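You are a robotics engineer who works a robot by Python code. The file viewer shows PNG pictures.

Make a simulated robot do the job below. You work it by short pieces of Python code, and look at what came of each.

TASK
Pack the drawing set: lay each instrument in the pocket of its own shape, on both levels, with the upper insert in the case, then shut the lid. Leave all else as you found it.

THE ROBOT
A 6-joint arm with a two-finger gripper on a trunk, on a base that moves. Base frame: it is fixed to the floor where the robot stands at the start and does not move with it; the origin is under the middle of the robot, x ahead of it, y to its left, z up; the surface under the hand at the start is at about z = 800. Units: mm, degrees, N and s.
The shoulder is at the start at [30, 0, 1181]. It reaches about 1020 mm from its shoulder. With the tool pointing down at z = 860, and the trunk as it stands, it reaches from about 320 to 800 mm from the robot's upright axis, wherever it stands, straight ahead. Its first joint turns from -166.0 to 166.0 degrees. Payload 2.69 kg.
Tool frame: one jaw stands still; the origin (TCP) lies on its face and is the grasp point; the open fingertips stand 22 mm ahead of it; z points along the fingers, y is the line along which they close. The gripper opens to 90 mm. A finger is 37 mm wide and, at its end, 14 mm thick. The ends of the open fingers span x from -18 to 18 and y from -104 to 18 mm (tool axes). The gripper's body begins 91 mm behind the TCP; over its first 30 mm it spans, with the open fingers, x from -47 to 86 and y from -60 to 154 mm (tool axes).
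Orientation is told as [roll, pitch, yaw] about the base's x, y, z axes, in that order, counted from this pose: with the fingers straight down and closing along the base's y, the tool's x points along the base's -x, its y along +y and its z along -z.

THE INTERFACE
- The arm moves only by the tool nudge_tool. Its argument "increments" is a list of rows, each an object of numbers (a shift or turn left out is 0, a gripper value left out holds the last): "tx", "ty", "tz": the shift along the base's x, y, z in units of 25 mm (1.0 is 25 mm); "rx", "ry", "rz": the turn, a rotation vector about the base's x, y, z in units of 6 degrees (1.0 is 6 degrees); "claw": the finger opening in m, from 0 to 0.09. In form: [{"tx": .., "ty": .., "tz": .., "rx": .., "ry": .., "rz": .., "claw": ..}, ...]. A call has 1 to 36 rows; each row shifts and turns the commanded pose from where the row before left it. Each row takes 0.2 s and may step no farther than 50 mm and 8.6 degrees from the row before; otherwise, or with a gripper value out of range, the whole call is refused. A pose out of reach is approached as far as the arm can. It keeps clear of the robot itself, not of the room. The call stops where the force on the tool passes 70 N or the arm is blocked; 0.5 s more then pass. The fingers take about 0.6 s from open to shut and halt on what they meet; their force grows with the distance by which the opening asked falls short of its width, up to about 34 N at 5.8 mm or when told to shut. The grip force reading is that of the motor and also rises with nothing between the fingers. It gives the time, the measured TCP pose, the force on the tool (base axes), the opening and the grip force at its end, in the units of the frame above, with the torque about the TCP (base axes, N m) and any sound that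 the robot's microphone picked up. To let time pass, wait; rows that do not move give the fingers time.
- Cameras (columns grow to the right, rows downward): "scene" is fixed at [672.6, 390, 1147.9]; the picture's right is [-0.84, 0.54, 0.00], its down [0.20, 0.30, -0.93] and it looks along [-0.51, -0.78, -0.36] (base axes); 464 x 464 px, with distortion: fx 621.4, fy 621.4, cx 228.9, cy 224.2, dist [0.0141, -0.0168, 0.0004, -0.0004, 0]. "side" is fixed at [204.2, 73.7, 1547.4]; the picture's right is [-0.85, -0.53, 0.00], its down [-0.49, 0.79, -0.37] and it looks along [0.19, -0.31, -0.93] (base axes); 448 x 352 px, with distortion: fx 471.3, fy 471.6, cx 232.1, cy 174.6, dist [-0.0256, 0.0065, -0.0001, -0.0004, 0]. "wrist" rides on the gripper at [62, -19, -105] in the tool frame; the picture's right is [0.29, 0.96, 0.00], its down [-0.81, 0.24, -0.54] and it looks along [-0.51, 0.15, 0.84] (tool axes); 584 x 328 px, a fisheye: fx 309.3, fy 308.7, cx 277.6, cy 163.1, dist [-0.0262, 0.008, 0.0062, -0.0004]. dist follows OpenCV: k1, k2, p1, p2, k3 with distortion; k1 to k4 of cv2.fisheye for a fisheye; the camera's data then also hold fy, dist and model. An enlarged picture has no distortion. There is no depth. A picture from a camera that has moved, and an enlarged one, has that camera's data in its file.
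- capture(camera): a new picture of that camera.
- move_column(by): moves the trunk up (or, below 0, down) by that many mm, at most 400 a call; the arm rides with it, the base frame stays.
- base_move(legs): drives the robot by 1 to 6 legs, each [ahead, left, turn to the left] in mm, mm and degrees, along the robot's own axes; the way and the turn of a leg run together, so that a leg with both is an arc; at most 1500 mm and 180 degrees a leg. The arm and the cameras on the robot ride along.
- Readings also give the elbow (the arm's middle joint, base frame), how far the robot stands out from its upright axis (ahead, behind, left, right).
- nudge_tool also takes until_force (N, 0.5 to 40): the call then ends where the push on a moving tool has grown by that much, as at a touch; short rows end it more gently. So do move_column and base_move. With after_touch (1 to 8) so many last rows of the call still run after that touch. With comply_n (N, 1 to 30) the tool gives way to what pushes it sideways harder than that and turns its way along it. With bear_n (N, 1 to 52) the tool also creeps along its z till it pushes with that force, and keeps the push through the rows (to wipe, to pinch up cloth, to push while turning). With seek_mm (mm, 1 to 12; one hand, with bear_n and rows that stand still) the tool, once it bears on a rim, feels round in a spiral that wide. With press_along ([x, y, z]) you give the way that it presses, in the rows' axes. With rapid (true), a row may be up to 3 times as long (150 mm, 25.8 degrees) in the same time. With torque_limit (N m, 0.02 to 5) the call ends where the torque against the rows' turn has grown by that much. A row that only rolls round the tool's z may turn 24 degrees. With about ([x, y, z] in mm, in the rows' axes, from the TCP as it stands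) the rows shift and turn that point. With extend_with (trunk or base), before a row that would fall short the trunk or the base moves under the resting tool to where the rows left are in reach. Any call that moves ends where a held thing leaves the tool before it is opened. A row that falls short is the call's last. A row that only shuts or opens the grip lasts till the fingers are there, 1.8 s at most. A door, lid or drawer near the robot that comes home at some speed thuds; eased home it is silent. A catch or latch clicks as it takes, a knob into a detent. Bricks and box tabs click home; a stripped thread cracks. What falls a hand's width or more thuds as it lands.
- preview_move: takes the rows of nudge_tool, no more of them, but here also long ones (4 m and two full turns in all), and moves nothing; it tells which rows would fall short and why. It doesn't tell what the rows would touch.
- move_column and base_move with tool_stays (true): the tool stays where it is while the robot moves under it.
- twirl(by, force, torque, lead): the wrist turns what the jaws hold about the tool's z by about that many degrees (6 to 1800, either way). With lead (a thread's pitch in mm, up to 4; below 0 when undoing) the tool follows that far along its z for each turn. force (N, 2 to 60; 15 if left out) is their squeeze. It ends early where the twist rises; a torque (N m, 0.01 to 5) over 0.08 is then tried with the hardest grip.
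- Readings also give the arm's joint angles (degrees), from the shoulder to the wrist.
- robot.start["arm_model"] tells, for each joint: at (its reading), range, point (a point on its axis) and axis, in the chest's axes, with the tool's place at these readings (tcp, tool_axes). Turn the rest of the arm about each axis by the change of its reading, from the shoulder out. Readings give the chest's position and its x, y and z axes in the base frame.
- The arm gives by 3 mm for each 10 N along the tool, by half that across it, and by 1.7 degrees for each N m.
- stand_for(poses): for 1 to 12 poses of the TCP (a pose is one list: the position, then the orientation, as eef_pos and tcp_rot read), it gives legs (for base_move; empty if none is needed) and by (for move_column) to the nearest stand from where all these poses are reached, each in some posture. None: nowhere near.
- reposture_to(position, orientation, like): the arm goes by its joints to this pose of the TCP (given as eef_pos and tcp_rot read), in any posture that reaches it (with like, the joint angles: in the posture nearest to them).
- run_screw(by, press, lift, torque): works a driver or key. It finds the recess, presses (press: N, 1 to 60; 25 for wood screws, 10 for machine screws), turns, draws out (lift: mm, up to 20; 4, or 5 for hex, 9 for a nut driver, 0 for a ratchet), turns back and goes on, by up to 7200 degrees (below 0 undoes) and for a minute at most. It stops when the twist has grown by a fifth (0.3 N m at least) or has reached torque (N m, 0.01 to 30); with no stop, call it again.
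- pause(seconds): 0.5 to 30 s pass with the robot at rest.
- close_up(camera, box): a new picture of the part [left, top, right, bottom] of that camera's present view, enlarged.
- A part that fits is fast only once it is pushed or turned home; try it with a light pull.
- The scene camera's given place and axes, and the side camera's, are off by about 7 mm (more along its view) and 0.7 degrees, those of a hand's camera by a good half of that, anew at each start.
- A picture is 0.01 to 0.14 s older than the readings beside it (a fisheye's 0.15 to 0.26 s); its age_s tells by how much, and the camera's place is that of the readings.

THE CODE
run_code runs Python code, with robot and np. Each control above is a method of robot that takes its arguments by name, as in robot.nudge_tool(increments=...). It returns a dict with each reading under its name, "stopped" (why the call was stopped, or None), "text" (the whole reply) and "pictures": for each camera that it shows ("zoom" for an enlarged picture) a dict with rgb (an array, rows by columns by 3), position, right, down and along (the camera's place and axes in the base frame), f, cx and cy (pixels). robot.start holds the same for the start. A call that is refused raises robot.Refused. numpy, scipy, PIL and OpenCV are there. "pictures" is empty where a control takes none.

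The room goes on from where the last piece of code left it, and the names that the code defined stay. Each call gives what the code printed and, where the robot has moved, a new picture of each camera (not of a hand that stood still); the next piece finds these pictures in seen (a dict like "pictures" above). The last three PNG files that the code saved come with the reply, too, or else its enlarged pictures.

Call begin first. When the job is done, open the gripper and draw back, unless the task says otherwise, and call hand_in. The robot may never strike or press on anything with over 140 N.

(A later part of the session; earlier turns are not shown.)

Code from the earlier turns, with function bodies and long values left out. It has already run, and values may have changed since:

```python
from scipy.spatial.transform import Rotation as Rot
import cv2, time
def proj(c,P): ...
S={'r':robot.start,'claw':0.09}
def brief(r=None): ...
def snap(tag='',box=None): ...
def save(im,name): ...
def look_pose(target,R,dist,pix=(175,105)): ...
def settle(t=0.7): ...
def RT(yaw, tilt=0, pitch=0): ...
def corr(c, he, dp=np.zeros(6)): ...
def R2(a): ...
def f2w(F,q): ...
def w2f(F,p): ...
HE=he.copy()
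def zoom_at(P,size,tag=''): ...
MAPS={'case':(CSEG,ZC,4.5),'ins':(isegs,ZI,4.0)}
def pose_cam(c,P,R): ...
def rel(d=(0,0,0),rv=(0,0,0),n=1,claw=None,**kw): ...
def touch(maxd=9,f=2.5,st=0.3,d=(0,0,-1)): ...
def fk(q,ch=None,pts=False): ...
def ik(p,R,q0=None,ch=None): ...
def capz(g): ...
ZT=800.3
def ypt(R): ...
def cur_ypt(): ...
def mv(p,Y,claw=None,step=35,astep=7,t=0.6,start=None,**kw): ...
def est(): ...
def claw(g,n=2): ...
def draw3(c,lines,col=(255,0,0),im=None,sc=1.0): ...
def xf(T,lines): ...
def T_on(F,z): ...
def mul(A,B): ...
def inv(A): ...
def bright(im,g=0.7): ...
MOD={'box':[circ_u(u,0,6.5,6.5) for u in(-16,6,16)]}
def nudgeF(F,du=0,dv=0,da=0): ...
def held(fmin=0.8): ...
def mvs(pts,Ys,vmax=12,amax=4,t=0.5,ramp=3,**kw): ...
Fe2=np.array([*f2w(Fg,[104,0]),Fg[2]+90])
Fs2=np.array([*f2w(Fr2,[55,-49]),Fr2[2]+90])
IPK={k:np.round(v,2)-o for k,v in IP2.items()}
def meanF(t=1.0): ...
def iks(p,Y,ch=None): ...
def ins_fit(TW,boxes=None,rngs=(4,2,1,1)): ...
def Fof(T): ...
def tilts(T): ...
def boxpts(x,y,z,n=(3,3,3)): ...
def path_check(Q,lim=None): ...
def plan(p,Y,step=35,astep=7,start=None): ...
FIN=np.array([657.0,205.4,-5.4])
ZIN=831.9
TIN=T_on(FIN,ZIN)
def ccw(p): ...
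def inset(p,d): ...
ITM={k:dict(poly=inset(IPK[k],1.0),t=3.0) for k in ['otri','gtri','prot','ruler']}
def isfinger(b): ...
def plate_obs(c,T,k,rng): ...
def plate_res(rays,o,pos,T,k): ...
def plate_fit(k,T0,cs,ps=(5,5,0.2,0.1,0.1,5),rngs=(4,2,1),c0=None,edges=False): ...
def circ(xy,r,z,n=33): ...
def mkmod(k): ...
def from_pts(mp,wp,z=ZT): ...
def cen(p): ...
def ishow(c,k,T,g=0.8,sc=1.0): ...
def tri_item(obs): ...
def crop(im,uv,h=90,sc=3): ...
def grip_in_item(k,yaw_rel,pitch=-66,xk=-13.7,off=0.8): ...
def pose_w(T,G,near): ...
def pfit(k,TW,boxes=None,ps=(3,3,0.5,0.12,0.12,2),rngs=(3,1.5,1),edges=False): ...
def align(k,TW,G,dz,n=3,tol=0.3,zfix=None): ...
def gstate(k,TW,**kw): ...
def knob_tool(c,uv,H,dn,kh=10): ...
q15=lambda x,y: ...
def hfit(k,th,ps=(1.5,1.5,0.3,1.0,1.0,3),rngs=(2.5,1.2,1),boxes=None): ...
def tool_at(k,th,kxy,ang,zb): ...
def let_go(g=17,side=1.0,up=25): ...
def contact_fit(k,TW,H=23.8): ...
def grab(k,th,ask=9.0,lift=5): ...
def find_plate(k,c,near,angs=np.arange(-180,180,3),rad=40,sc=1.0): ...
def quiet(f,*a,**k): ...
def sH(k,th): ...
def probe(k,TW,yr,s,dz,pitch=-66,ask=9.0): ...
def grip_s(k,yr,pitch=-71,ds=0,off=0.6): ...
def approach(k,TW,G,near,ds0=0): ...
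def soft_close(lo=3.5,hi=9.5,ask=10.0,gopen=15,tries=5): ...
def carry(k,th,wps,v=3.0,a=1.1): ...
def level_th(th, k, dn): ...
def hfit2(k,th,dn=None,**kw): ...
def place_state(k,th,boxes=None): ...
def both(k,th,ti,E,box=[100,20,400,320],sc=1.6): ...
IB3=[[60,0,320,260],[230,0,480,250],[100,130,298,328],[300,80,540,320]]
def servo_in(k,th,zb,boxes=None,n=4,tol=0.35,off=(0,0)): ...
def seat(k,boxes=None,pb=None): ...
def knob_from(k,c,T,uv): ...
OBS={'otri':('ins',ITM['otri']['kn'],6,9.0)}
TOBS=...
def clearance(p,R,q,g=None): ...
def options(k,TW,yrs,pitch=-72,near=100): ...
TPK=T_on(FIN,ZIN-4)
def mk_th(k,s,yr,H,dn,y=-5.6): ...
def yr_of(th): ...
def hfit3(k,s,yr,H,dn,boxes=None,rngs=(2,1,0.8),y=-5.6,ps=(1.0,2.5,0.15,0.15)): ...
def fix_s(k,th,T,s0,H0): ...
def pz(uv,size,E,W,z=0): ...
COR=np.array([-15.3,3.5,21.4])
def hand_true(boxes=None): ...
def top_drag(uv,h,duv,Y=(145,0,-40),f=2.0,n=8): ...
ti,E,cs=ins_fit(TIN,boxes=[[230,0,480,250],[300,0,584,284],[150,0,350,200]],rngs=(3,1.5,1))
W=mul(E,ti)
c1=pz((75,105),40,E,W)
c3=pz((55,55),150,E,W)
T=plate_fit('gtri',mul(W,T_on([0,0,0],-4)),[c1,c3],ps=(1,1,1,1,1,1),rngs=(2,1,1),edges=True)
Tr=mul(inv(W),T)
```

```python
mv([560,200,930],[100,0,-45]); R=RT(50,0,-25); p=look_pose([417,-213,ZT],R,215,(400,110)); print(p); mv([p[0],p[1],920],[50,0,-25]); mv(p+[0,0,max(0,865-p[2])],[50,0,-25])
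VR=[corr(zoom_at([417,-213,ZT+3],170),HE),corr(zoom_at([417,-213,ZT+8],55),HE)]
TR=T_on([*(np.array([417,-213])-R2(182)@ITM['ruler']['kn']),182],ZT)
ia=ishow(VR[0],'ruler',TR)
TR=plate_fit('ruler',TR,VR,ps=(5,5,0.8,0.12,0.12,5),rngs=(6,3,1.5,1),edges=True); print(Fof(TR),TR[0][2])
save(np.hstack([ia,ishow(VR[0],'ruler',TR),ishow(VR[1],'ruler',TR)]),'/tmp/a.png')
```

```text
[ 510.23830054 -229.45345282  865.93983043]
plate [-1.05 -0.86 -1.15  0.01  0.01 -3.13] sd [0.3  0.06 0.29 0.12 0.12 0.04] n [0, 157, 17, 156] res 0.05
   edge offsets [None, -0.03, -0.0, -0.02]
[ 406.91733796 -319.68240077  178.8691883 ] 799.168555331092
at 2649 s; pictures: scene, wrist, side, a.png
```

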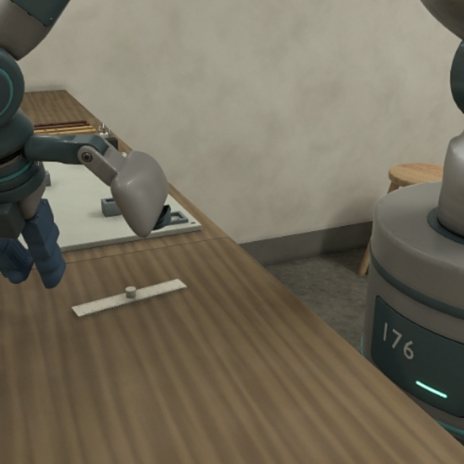

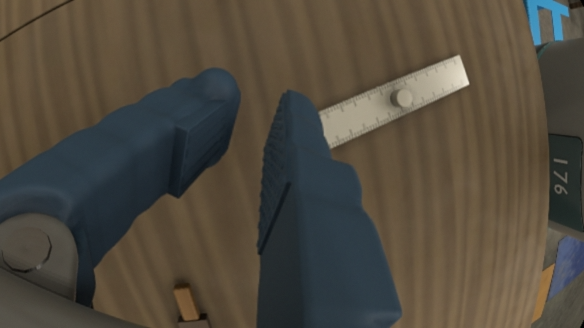

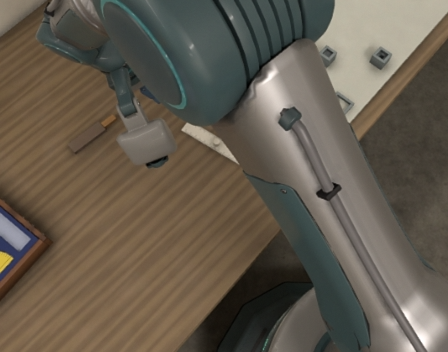

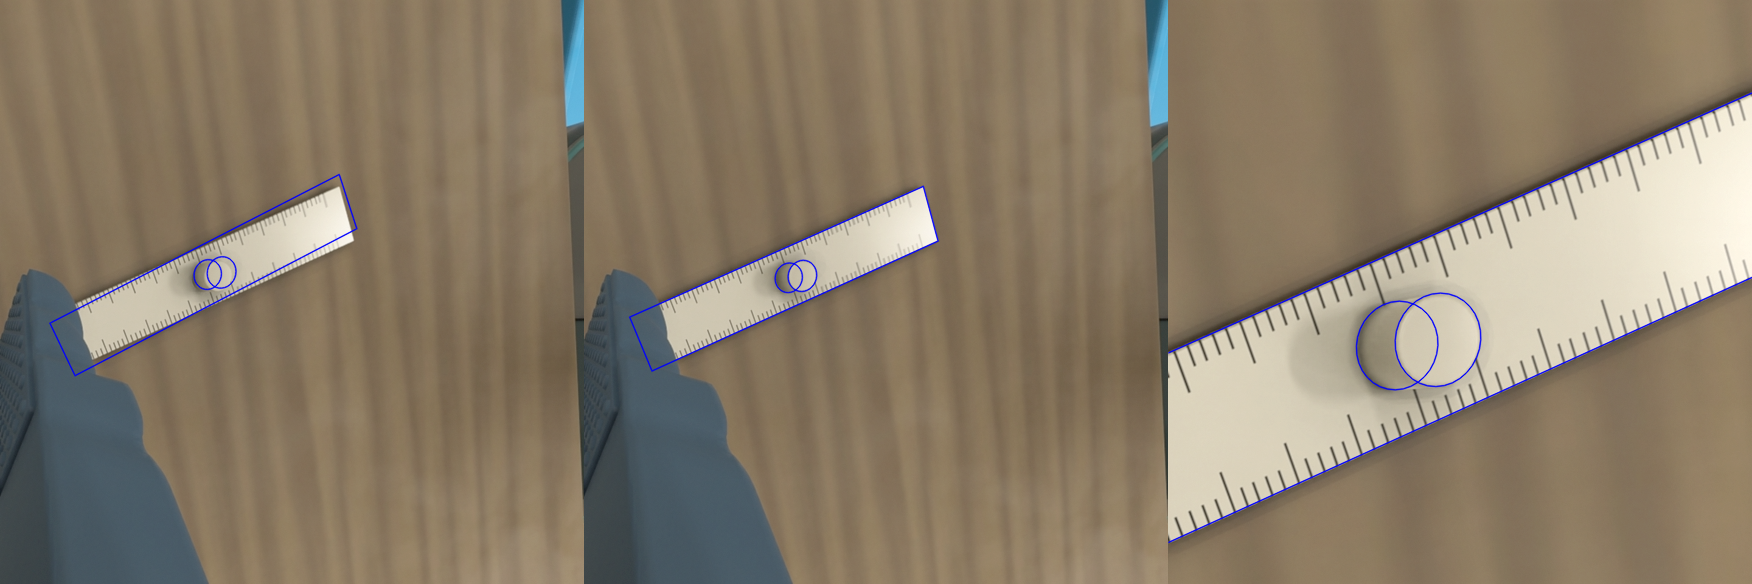

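```python
TR=T_on(Fof(TR),ZT); TOBS.pop('ruler')
options('ruler',TPK,(-140,-130,-120),-71); options('ruler',TR,(-130,),-71,near=50)
GR=grip_s('ruler',-130,-71); p,Y=pose_w(TR,GR,50)
mv([p[0]+10,p[1]+10,885],[Y[0],0,-50]); mv([p[0],p[1],870],Y)
th,T,E,cs=approach('ruler',TR,GR,50); th,T=fix_s('ruler',th,T,13.7,22.4); DNr=-th[1][:,2]
c=pose_cam(snap('',[160,60,400,300]),*est()); save(ishow(c,'ruler',mul(est(),th),sc=1.5),'/tmp/a.png')
```

```text
-140 -71 [640.  93. 853.] 215 [[5, 48, 123, 138, 64, 7]] {'lid': 80, 'case': 16, 'knob': 148, 'table': 38, 'cam': 362, 'items': 37}
-130 -71 [642.  93. 853.] 225 [[8, 49, 117, -57, -64, -168]] {'lid': 80, 'case': 23, 'knob': 159, 'table': 38, 'cam': 371, 'items': 38}
-120 -71 [642.  94. 853.] 235 [[11, 51, 111, -72, -65, -162]] {'lid': 81, 'case': 33, 'knob': 169, 'table': 38, 'cam': 379, 'items': 39}
-130 -71 [ 414. -207.  826.] 49 [[4, 57, 102, -49, 84, -17]] {'lid': 203, 'case': 123, 'knob': 264, 'table': 11, 'cam': 447, 'items': 18}
True
('[0.11, -0.45, 1.13]', [0.0, 0.02, -0.02])
plate [ 0.15  0.03 -0.19 -0.03  0.02  0.03] sd [0.27 0.1  0.2  0.11 0.11 0.06] n [0, 87, 45, 56] res 0.04
  H 22.54 s behind corner 13.09 knob y -6.44 down in tool [-0.944  0.003  0.329] z 799.17 tilts [-0.02 -0.03] gap 17.2 0.1
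at 2663 s; pictures: scene, wrist, side, a.png
```

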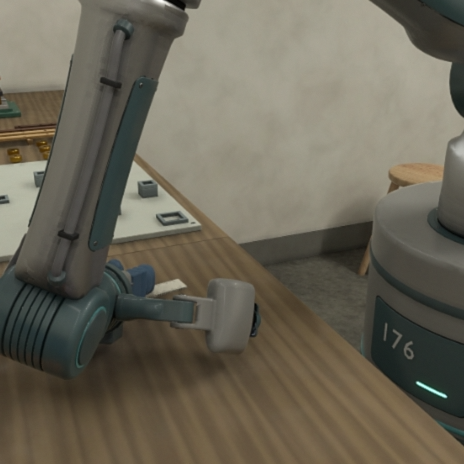

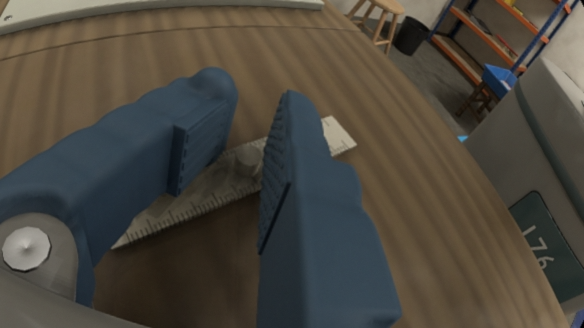

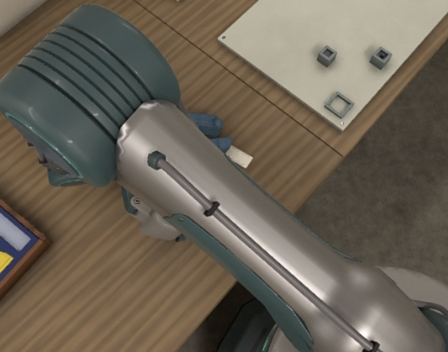

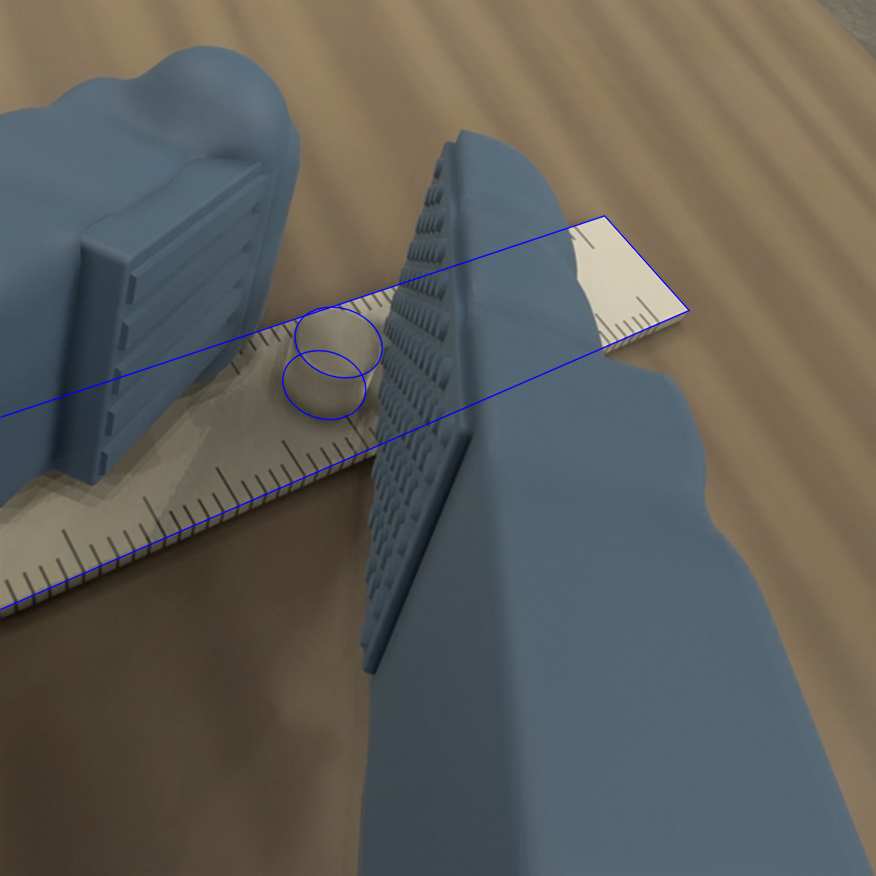

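```python
s,H,y=sH('ruler',th)
soft_close(lo=3,hi=9); r=rel((0,0,5),n=4); S['stop']=r['stopped']; settle(); held()
RBX=[[180,110,300,230],[280,80,400,200],[100,130,250,280]]
thR,E,cs=hfit3('ruler',s,yr_of(th),H,DNr,boxes=RBX); a0=Fof(mul(E,thR))[2]%360; print(a0)
def carry_w(k,th,wps,v=3.2,a=1.3):
    # wps: (xy, turn from now, bottom z)
    a0=Fof(mul(est(),th))[2]; y0=cur_ypt()[0]; P_=[];Y_=[]
    for xy,da,z in wps:
        p,Y=tool_at(k,th,xy,a0+da,z); Y[0]=y0+da+((Y[0]-y0-da+180)%360-180); P_.append(p); Y_.append(Y)
    mvs(P_,Y_,vmax=v,amax=a); held(); brief()
da=FIN[2]-a0; kw=f2w(FIN,ITM['ruler']['kn'])
carry_w('ruler',thR,[((420,-150),-50,ZT+5),((425,-110),-120,ZT+5),((480,-40),da,ZT+5),((600,10),da,ZT+6)])
thR,E,cs=hfit3('ruler',s,yr_of(thR),H,DNr,boxes=RBX)
da=FIN[2]-Fof(mul(E,thR))[2]
carry_w('ruler',thR,[((630,35),da,ZIN+5.5),(kw+[0,-4],da,ZIN+5.5),(kw,da,ZIN+4)])
thR,E,cs=hfit3('ruler',s,yr_of(thR),H,DNr,boxes=RBX)
ti,E,T=servo_in('ruler',thR,1.2,IB3); save(both('ruler',thR,ti,E,box=[100,30,390,320]),'/tmp/a.png')
```

```text
ask 10.0 gap 10.3 f 14.9
  ask 11.0 gap 11.2 f 2.9
  ask 10.63 gap 11.1 f 3.7
s,yr,H,y [  13.79 -132.29   22.54   -5.57] sd [0.14 0.04 0.12 0.08] n [1, 50, 17, 15] edge res [0.24, 0.0, -0.0, -0.03] gap 11.1 3.4
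180.88911860542154
t 2713.1 pos [603.9, 4.8, 833.3] rot [-0.3, 70.9, -138.1] F [0.6, -0.2, -0.4] T [0.02, 0.05, -0.02] gap 11.1 gf 3.1 stop None
s,yr,H,y [  13.86 -132.22   22.66   -5.79] sd [0.12 0.04 0.1  0.06] n [1, 34, 17, 14] edge res [0.03, -0.0, -0.02, 0.02] gap 11.1 3.1
t 2722.7 pos [640.9, 93.5, 859.7] rot [-0.2, 70.8, -138.1] F [-0.4, 0.8, -0.1] T [0.03, 0.0, -0.01] gap 11.1 gf 3.5 stop None
s,yr,H,y [  13.88 -132.23   22.68   -5.81] sd [0.12 0.04 0.1  0.06] n [1, 48, 17, 18] edge res [-0.0, -0.01, -0.03, 0.01] gap 11.1 3.5
  err [1.1  0.61 1.82] rv [0.03 0.04 0.42]
  err [-0.6  -0.19  0.19] rv [ 0.03 -0.02 -0.09]
  err [-0.61 -0.19  0.18] rv [ 0.03 -0.02 -0.09]
  err [-0.55  0.12 -0.17] rv [ 0.03 -0.03 -0.09]
  err [0.58 0.25 0.25] rv [ 0.02 -0.01 -0.09]
at 2728 s; pictures: scene, wrist, side, a.png
```

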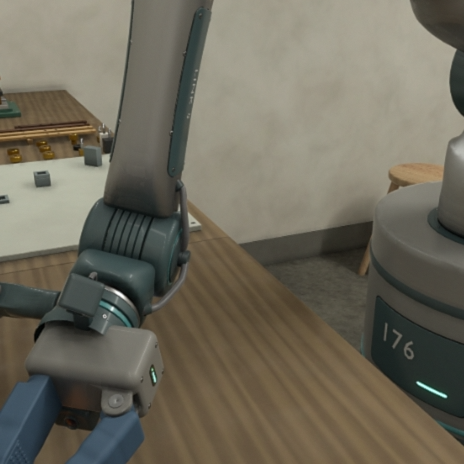

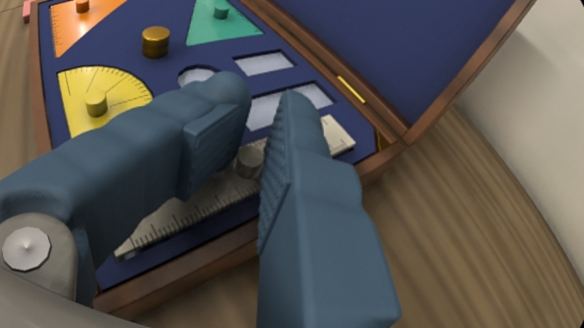

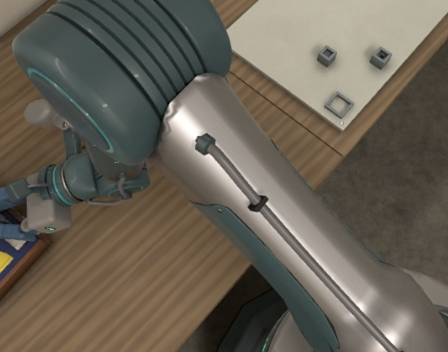

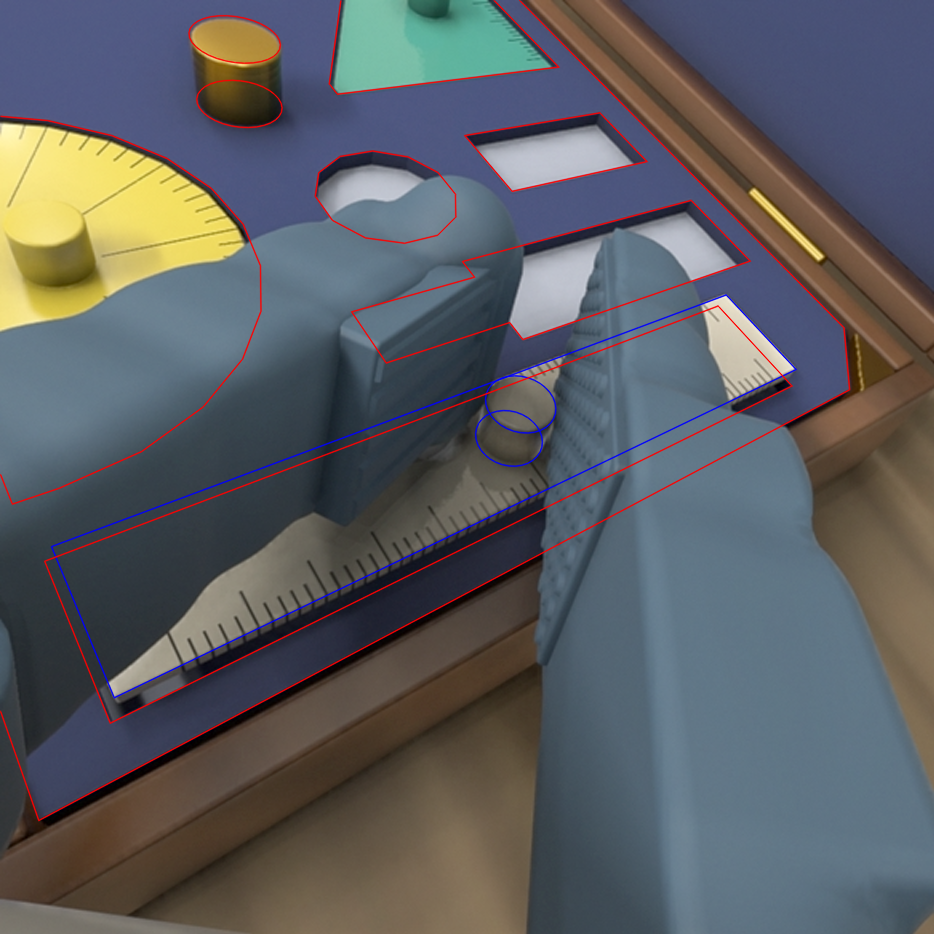

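```python
r=rel((-0.3,0.15,-5.4),n=20,until_force=1.6); S['stop']=r['stopped']; print(r['stopped']); settle(); print(meanF())
thR,E,cs=hfit3('ruler',s,yr_of(thR),H,DNr,boxes=RBX); ti,E,T=place_state('ruler',thR,IB3); ia=both('ruler',thR,ti,E,box=[100,30,390,320],sc=1.0)
zb=(T[1]@[*ITM['ruler']['kn'],0]+T[0])[2]; assert zb<-2.2
let_go(16,0.8,25); OBS['ruler']=('ins',ITM['ruler']['kn'],6,9.0)
mv([625,40,885],[-125,0,-66]); ti,E,cs=ins_fit(TIN,boxes=IB3,rngs=(3,1.5,1)); W=mul(E,ti)
c1=pz((50,-108),45,E,W); c2=pz((-68,-108),45,E,W); c3=pz((-9,-100),170,E,W); save(np.hstack([ia,bright(c3['rgb'])]),'/tmp/a.png'); save(np.hstack([bright(c2['rgb']),bright(c1['rgb'])]),'/tmp/b.png')
```

```text
None
('[0.08, -0.26, 0.27]', [-0.03, -0.03, -0.01])
s,yr,H,y [  13.65 -132.07   22.7    -5.71] sd [0.12 0.04 0.11 0.07] n [1, 59, 17, 15] edge res [-0.05, -0.03, -0.01, -0.06] gap 11.1 3.7
loc2 [ 1.07 -0.62 -0.28  0.01 -0.06 -0.27] sd [0.06 0.12 0.1  0.03 0.04 0.04] n 453 res 0.14
  ERR uv [0.17 1.19] ang -0.12 bottom -4.39 tilts [-0.01 -0.02] worst corner 1.33
t 2735.3 pos [641.8, 92.2, 854.1] rot [-0.5, 70.8, -137.6] F [0.0, -0.7, 0.5] T [-0.01, -0.04, 0.01] gap 16.0 gf 0.0 stop None
loc2 [ 1.07 -0.57 -1.13 -0.01  0.   -0.43] sd [0.13 0.2  0.22 0.04 0.05 0.05] n 594 res 0.15
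at 2740 s; pictures: scene, wrist, side, a.png, b.png
```

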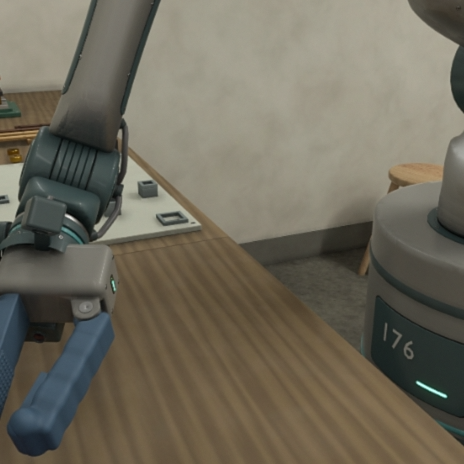

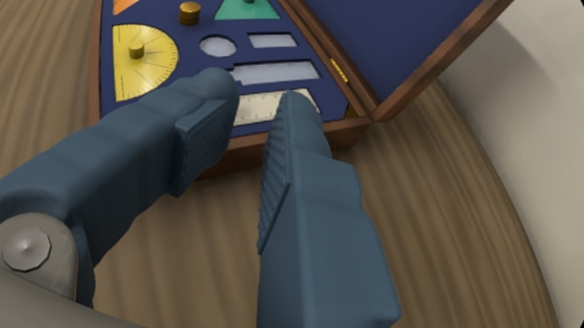

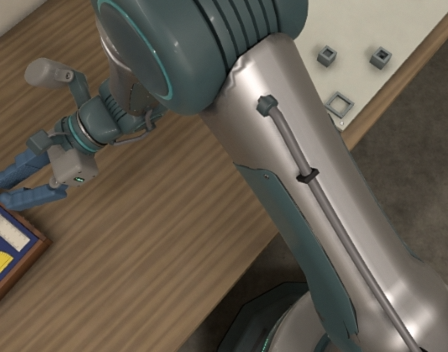

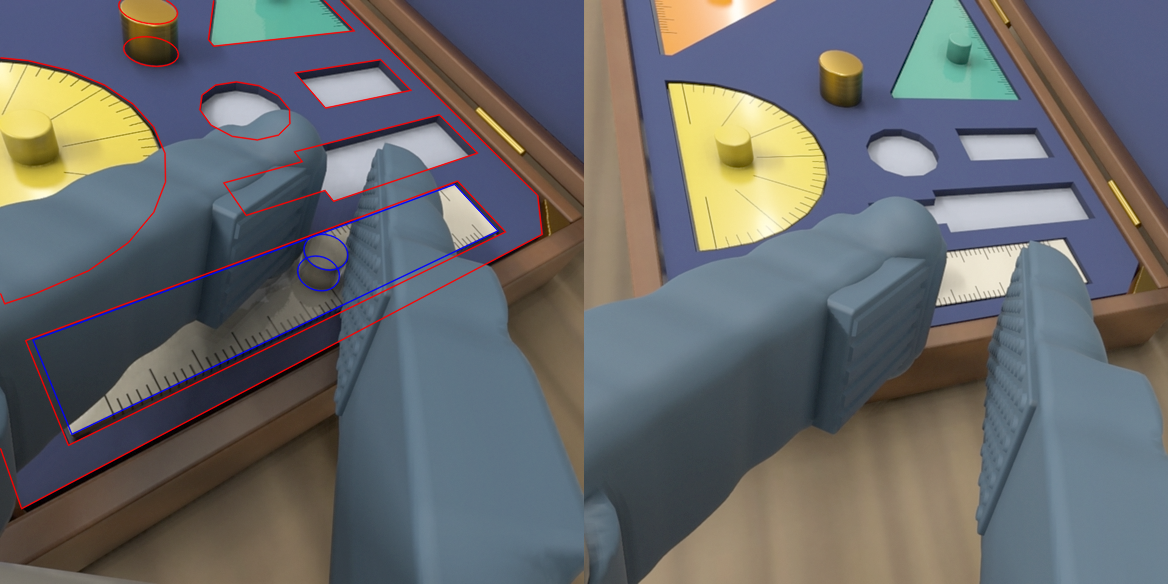

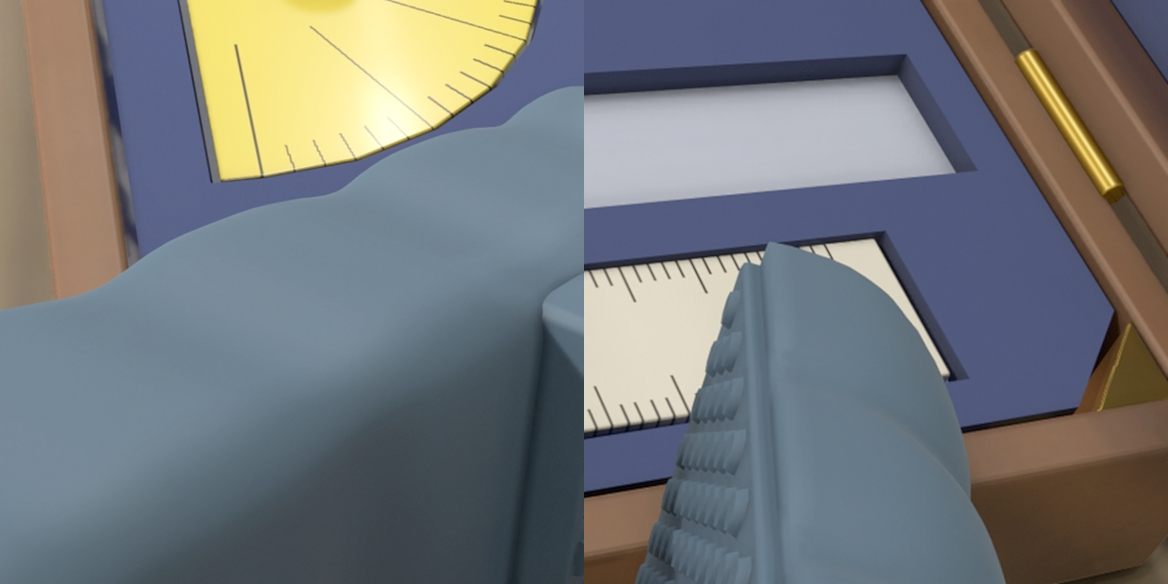

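```python
print([np.round(L,1).tolist() for L in MOD['sand']]); print([np.round(L,1).tolist() for L in MOD['eraser']]); print(Fs2,Fe2)
ITM['sand']=dict(poly=np.array([[11,-84.9],[78.8,-84.9],[78.8,-62.9],[11,-62.9]]),t=9.0,kn=np.array([42.,-73.9]),kr=11,kh=0,ok=lambda a: 1.03*a[1]<a[0]<1.36*a[1] and a[2]>0.72*a[1] and a[2]<1.02*a[1])
ITM['eraser']=dict(poly=inset(IPK['eraser'],1.0),t=9.0,kn=np.array([55.85,-34.]),kr=10,kh=0,ok=lambda a: a[0]>1.2*a[1] and a[2]>0.85*a[1] and a[0]>90)
def blockmod(k,extra=[]):
    it=ITM[k]; P=np.vstack([it['poly'],it['poly'][:1]]); D=np.vstack([np.linspace(a,b,5) for a,b in zip(P[:-1],P[1:])])
    MOD[k]=[np.c_[D,np.full(len(D),it['t'])],np.c_[D,np.zeros(len(D))]]+extra
MODS0=MOD['sand']; MODE0=MOD['eraser']
mv([590,-20,900],[-110,0,-50]); mv([560,-90,930],[-30,0,-35])
R=RT(-16,0,-62); p=look_pose([616,-100,ZT],R,210,(270,40)); print(p); 
```

```text
[[[-33.8, -11.0, 8.3], [33.8, -11.0, 8.3], [33.8, 11.0, 8.3], [-33.8, 11.0, 8.3], [-33.8, -11.0, 8.3]], [[-61.3, -6.0, 8.3], [-34.0, -6.0, 8.3], [-34.0, 6.0, 8.3], [-61.3, 6.0, 8.3], [-61.3, -6.0, 8.3]]]
[[[-20.7, -9.8, 10.0], [20.7, -9.8, 10.0], [20.7, 9.8, 10.0], [-20.7, 9.8, 10.0], [-20.7, -9.8, 10.0]]]
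[617.10334195 -99.97292749  74.1       ] [568.90274658 394.48525386  83.4122396 ]
[ 719.27835045 -115.48533322  823.93877111]
at 2746 s; pictures: scene, wrist, side
```

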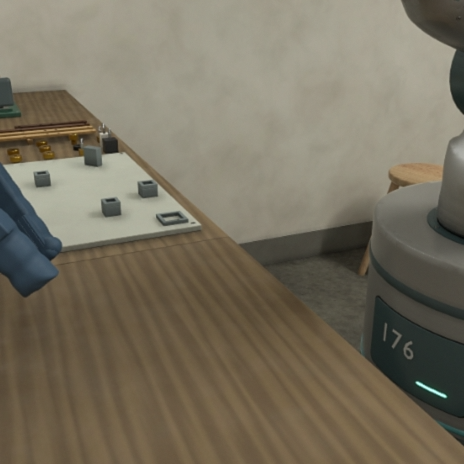

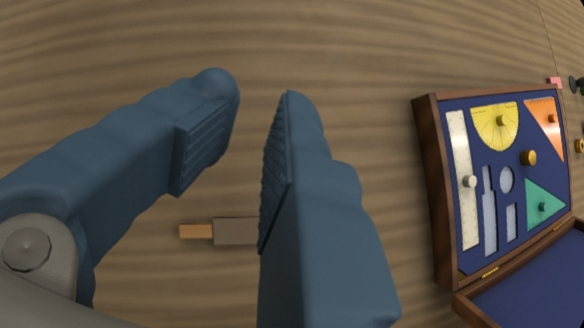

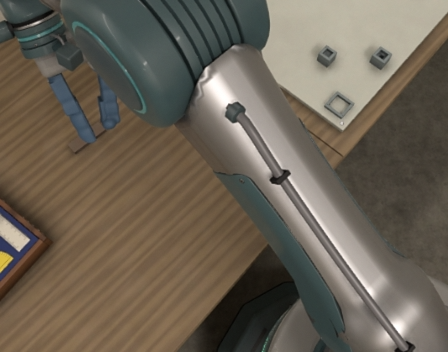

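```python
cr=snap('',[400,80,580,260]); 
R=RT(100,0,-62); p=look_pose([614,-110,ZT],R,260,(450,70)); print(p)
mv([600,-120,900],[-60,0,-45]); R=RT(-100,0,-55); p=look_pose([614,-110,ZT],R,240,(420,130)); print(p); p[2]=max(p[2],850); mv(p+[0,0,30],[-100,0,-55]); mv(p,[-100,0,-55])
VS=[corr(zoom_at([613,-112,ZT+5],115),HE)]
mv([p[0]+30,p[1]+20,900],[-70,0,-35]); R=RT(-30,0,-20); p=look_pose([614,-110,ZT],R,200,(400,110)); print(p); p[2]=max(p[2],850); mv(p+[0,0,30],[-30,0,-20]); mv(p,[-30,0,-20])
VS.append(corr(zoom_at([613,-112,ZT+5],115),HE))
blockmod('sand',[np.array([[-16.9,-79.9,9],[11,-79.9,9],[11,-67.9,9],[-16.9,-67.9,9],[-16.9,-79.9,9]])])
TS=T_on(nudgeF(Fs2,-44.9,73.9),ZT)
save(np.hstack([bright(cr['rgb']),ishow(VS[0],'sand',TS),ishow(VS[1],'sand',TS)]),'/tmp/a.png'); save(np.hstack([cv2.resize(bright(v['rgb']),None,fx=1.5,fy=1.5,interpolation=cv2.INTER_CUBIC) for v in VS]),'/tmp/b.png')
```

```text
[716.81828474  33.68199628 804.49113116]
[ 491.99500378 -164.73209596  848.23697879]
[ 611.24511948 -194.98328431  856.62809872]
at 2758 s; pictures: scene, wrist, side, a.png, b.png
```

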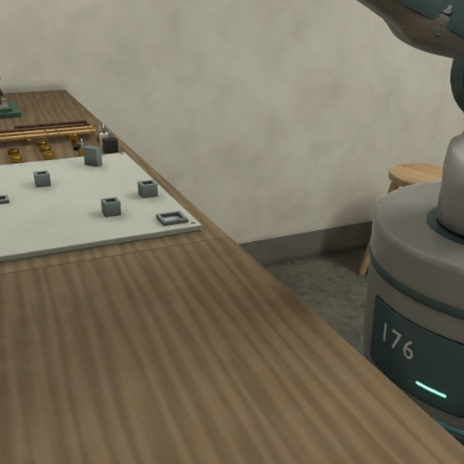

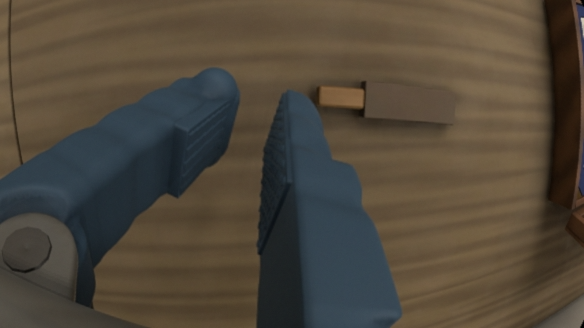

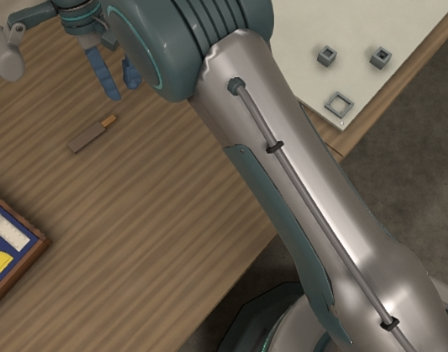

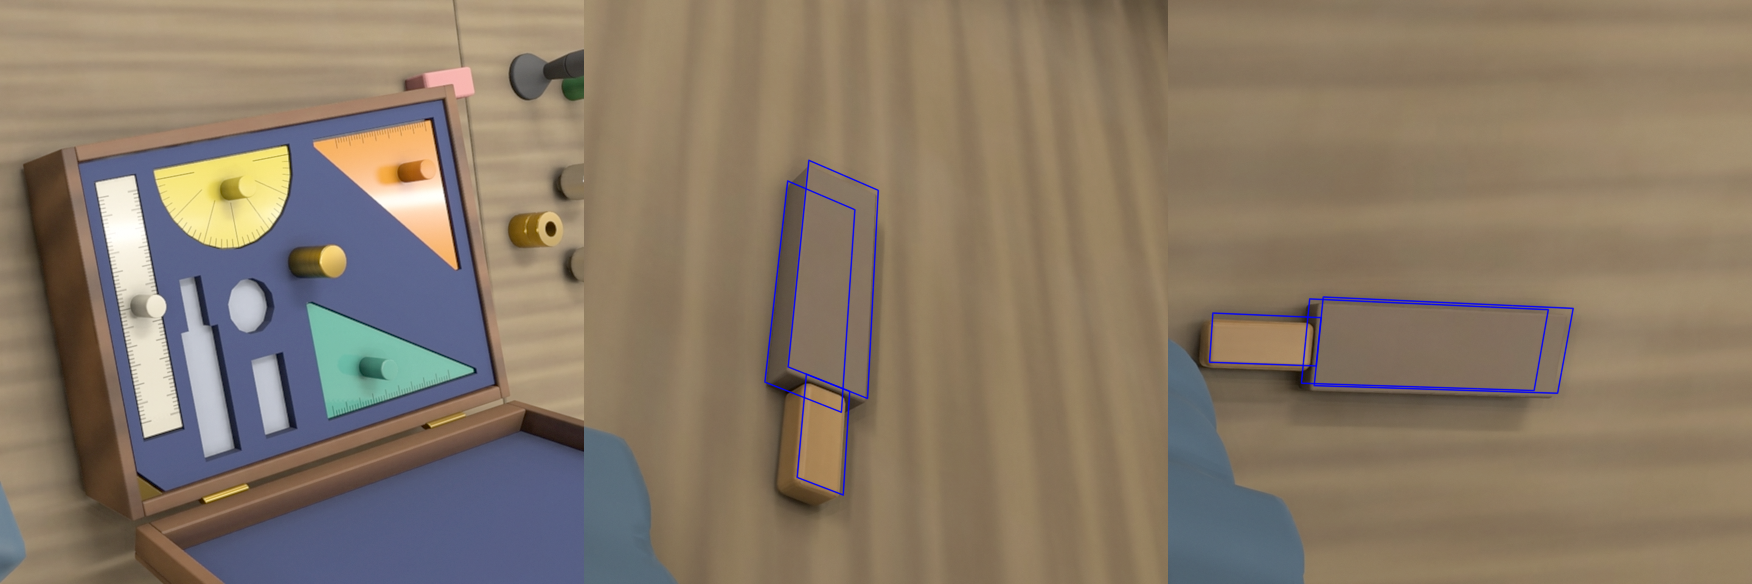

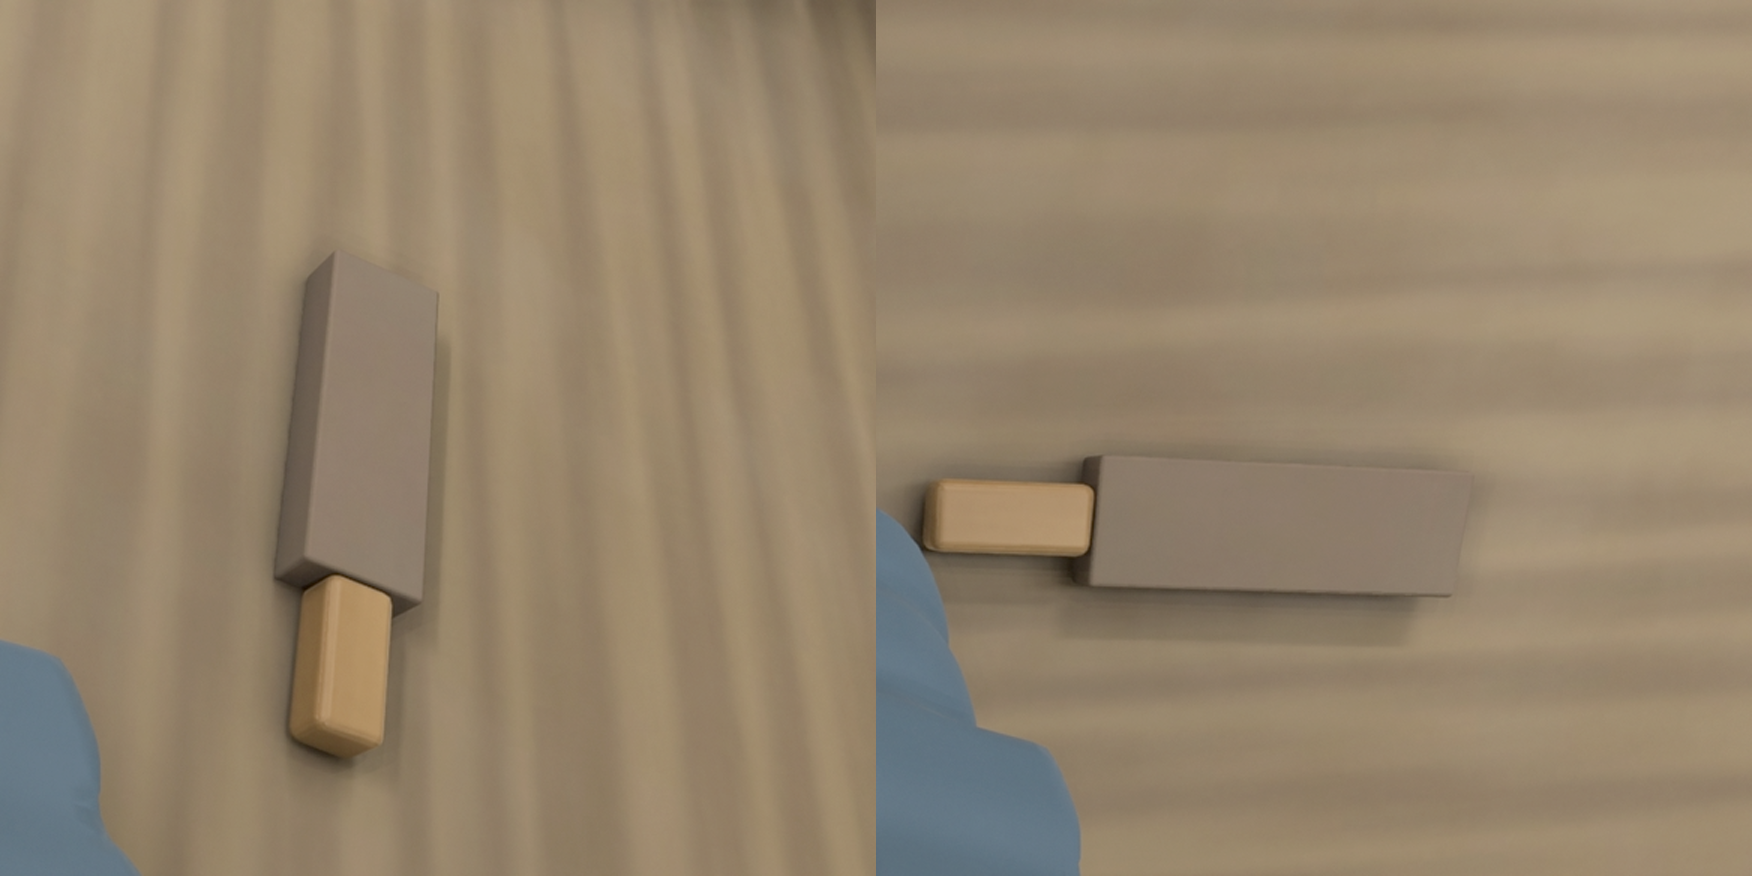

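```python
from scipy.optimize import least_squares
pts=[(0,(305,556),(0,1,1)),(0,(335,252),(1,1,1)),(0,(439,293),(1,-1,1)),(0,(422,602),(0,-1,1)),(0,(276,577),(0,1,0)),
     (1,(225,456),(0,1,1)),(1,(597,473),(1,1,1)),(1,(576,596),(1,-1,1)),(1,(214,586),(0,-1,1)),(1,(208,459),(0,1,0))]
def f(x):
    r=[]
    for i,uv,(a,b,c_) in pts:
        F=x[0:3] if i==0 else x[3:6]; X=np.r_[f2w(F,[(a-.5)*x[6],b*x[7]/2]),ZT-0.8+c_*x[8]]; r+=list(proj(VS[i],X)-q15(*uv))
    return np.array(r)
s_=least_squares(f,[617,-100,74,617,-100,74,67.8,22,8.5]); print(np.round(s_.x,2),np.round(s_.fun,1))
Fs3=(s_.x[0:3]+s_.x[3:6])/2; ITM['sand']['t']=8.0
blockmod('sand',[np.array([[-16.9,-79.9,8],[11,-79.9,8],[11,-67.9,8],[-16.9,-67.9,8],[-16.9,-79.9,8]])]); TS=T_on(nudgeF(Fs3,-44.9,73.9),ZT)
def lean_block(k,ug,yr,pitch,inc,off=0.7,lift=0.0):
    it=ITM[k]; w=2*it['kr']; R=RT(yr,0,0)@Rot.from_euler('x',-inc,degrees=True).as_matrix()@Rot.from_euler('y',-pitch,degrees=True).as_matrix()
    cy,cz=capz(w); sph=R@[-11.3,cy,cz]; cor=R@[-16.3,0,21.3]; ey=RT(yr)[:,1]; ex=RT(yr)[:,0]
    c0=np.array([ug,it['kn'][1],0]); pc=c0+ey*(w/2+off+it['t']*np.tan(np.radians(inc)))+ex*((cor-sph)@ex)+[0,0,lift]
    p=pc-cor; return (p,R),(p+sph)[2]
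for pt,inc in [(-70,3.0),(-70,4.0)]:
    G,hs=lean_block('sand',39,180,pt,inc); print(pt,inc,'roller centre',round(hs,2),np.round(ypt(G[1]),1))
    for T_,near in ((TS,-106),(TIN,174)):
        p,Y=pose_w(T_,G,near); so=iks(p,Y); print('   ',np.round(p),np.round(Y),so,{k:round(float(v)) for k,v in clearance(p,RT(*Y),so[0],22).items()} if so else None)
```

```text
[ 618.34 -100.17   74.09  618.62 -100.45   74.26   67.76   21.71    7.84] [ 0.3  0.7  0.9 -1.8 -0.5  0.1 -0.1  0.9 -0.5 -0.3  0.9  0.6 -0.3 -0.6
 -1.  -0.  -0.3  0.   0.6 -0.1]
-70 3.0 roller centre 7.65 [-171.8    8.7  -69.8]
    [ 626. -113.  823.] [-98.   9. -70.] [[32, 64, 82, 67, 81, 29], [32, 64, 82, -113, -81, -151]] {'lid': 177, 'case': 245, 'knob': 366, 'table': 6, 'cam': 592, 'items': 44}
    [684. 118. 854.] [183.   9. -70.] [[-18, 49, 118, -153, 59, -9], [-18, 49, 118, 27, -59, 171]] {'lid': 43, 'case': 5, 'knob': 43, 'table': 38, 'cam': 285, 'items': 0}
-70 4.0 roller centre 7.14 [-169.2   11.6  -69.6]
    [ 626. -113.  823.] [-95.  12. -70.] [[32, 64, 82, 67, 81, 28], [32, 64, 82, -113, -81, -152]] {'lid': 177, 'case': 244, 'knob': 365, 'table': 5, 'cam': 592, 'items': 44}
    [684. 118. 854.] [185.  12. -70.] [[-18, 49, 118, -152, 59, -11], [-18, 49, 118, 28, -59, 169]] {'lid': 43, 'case': 4, 'knob': 42, 'table': 37, 'cam': 284, 'items': 0}
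at 2758 s; pictures: none, as the robot has not moved
```

```python
HB=np.vstack([boxpts((-31,47),(-60,55),(-135,-91),(4,10,4)),boxpts((-47,-31),(-30,25),(-135,-91),(2,6,4)),boxpts((40,86),(-42,4),(-130,-88)),boxpts((-36,38),(55,154),(-175,-91),(3,9,7))])
TOBS.pop('sand'); ITM['sand']['ok']=lambda a: 1.03*a[1]<a[0]<1.36*a[1] and 0.8*a[1]<a[2]<1.05*a[1]
GS,hs=lean_block('sand',39,180,-70,3.5,off=1.0); p,Y=pose_w(TS,GS,-106)
q_,e_=ik(pose_w(TIN,GS,174)[0],RT(*pose_w(TIN,GS,174)[1]),[-18,49,118,-153,59,-9]); print({k:round(float(v)) for k,v in clearance(*fk(q_),q_,22).items()})
mv([615,-140,885],[-80,0,-50],claw=0.028); mv([p[0],p[1],870],Y); mv(p+[0,0,18],Y)
T,E,cs=pfit('sand',TS,edges=True); print(Fof(T),T[0][2]); save(np.hstack([ishow(cs[0],'sand',T),ishow(cs[1],'sand',T)]),'/tmp/a.png')
```

```text
{'lid': 43, 'case': 7, 'knob': 43, 'table': 39, 'cam': 285, 'items': 7}
plate [-0.65  0.89 -1.31  0.02  0.    0.21] sd [0.22 0.04 0.25 0.12 0.11 0.08] n [111, 22, 92, 8] res 0.13
   edge offsets [-0.04, -0.01, -0.61, 0.06]
[ 534.17787207 -124.04014198   74.38471981] 799.0158850479708
at 2764 s; pictures: scene, wrist, side, a.png
```

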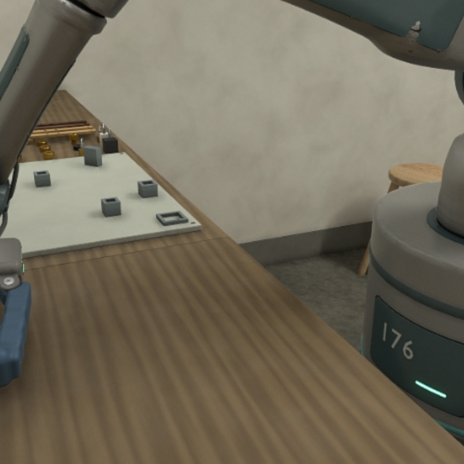

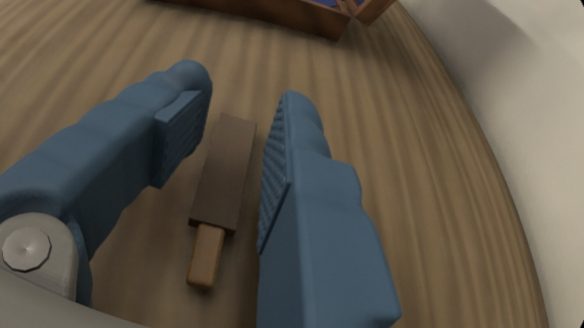

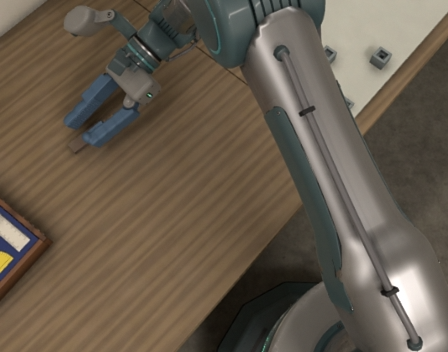

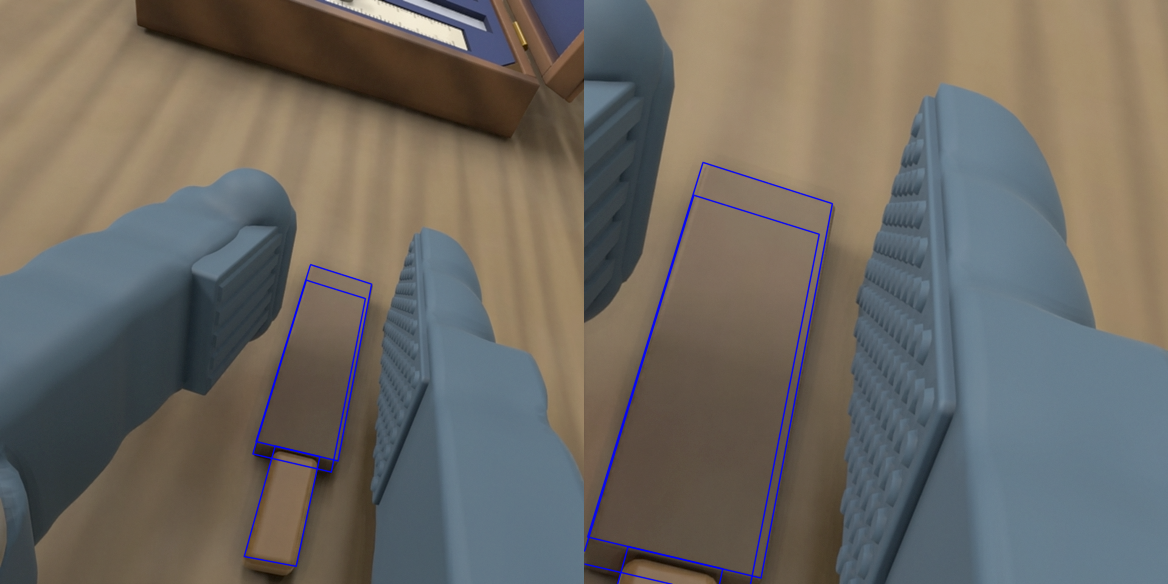

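```python
ITM['sand']['poly']=np.array([[11.2,-84.65],[78.6,-84.65],[78.6,-63.15],[11.2,-63.15]])
TS=T_on(Fof(T),ZT); claw(25,n=2)
TS=align('sand',TS,GS,10,n=1); TS=quiet(align,'sand',TS,GS,2.0,n=3,tol=0.35)
r=touch(6,f=1.8,st=0.25); print(r['stopped']); settle(); print(meanF())
def bstate(k,TW,ps=(2,2,1.0,0.12,0.12,2),boxes=None,rngs=(2,1,0.8)):
    T,E,cs=pfit(k,TW,ps=ps,boxes=boxes,rngs=rngs); th=mul(inv(E),T); it=ITM[k]; Ti=inv(th); g=S['r']['finger_gap']; cy,cz=capz(g)
    print('  corner in item',np.round(Ti[1]@[-16.3,0,21.3]+Ti[0],2),'roller',np.round(Ti[1]@[-11.3,cy,cz]+Ti[0],2),'face normal',np.round(Ti[1][:,1],3),'tilts',tilts(T),'gap',g,S['r']['grasp_force'])
    return th,T,E,cs
th,T,E,cs=bstate('sand',T_on(Fof(TS),ZT-1)); ia=ishow(cs[0],'sand',T)
soft_close(lo=3,hi=9,ask=20.0,gopen=25)
th1,T,E,cs=bstate('sand',mul(est(),th),ps=(2,2,0.3,0.5,0.12,2)); ib=ishow(cs[0],'sand',T)
r=rel((0,0,4.5),n=4); S['stop']=r['stopped']; settle(); held()
th2,T,E,cs=bstate('sand',mul(est(),th1),ps=(1,1,0.3,0.5,0.5,1)); ic=ishow(cs[0],'sand',mul(E,th1)); save(np.hstack([ia,ib,ic]),'/tmp/a.png')
```

```text
plate [-0.3   0.32 -0.54  0.02  0.02 -0.13] sd [0.17 0.04 0.22 0.12 0.11 0.08] n [117, 18, 67, 11] res 0.08
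   d [ -1.26   0.37 -10.11] rv [-0.19  0.    0.17]
plate [ 0.93  0.46 -0.98  0.02 -0.06  0.13] sd [0.16 0.04 0.19 0.12 0.1  0.08] n [105, 18, 101, 15] res 0.1
   d [ 0.26  0.19 -0.7 ] rv [-0.15 -0.03  0.32]
stopped in row 9: the force on the tool changed by as much as was asked; the commanded pose now lies on the row's line, as far along as the tool got
('[0.1, 0.97, 2.03]', [0.02, 0.04, -0.07])
plate [ 1.   -0.69 -0.84  0.01 -0.07  0.13] sd [0.17 0.03 0.2  0.12 0.1  0.07] n [127, 16, 103, 26] res 0.09
  corner in item [ 48.97 -87.     1.55] roller [ 39.11 -54.28   8.56] face normal [-0.005 -0.998  0.059] tilts [0.07 0.01] gap 25.2 0.2
  ask 20.0 gap 21.3 f 8.9
plate [-0.16 -2.26 -0.03  0.01 -0.03  0.4 ] sd [0.14 0.04 0.22 0.44 0.12 0.08] n [72, 11, 88, 27] res 0.15
  corner in item [ 49.04 -84.79   1.58] roller [ 38.6  -55.86   9.1 ] face normal [-0.012 -0.998  0.059] tilts [ 0.1  -0.16] gap 21.3 8.9
plate [ 0.22  0.    0.08  0.3  -0.93  0.16] sd [0.17 0.04 0.2  0.37 0.16 0.07] n [77, 15, 78, 17] res 0.11
  corner in item [ 48.69 -84.84   1.45] roller [ 38.45 -55.85   8.99] face normal [-0.014 -0.998  0.065] tilts [0.93 0.1 ] gap 21.3 9.3
at 2777 s; pictures: scene, wrist, side, a.png
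```

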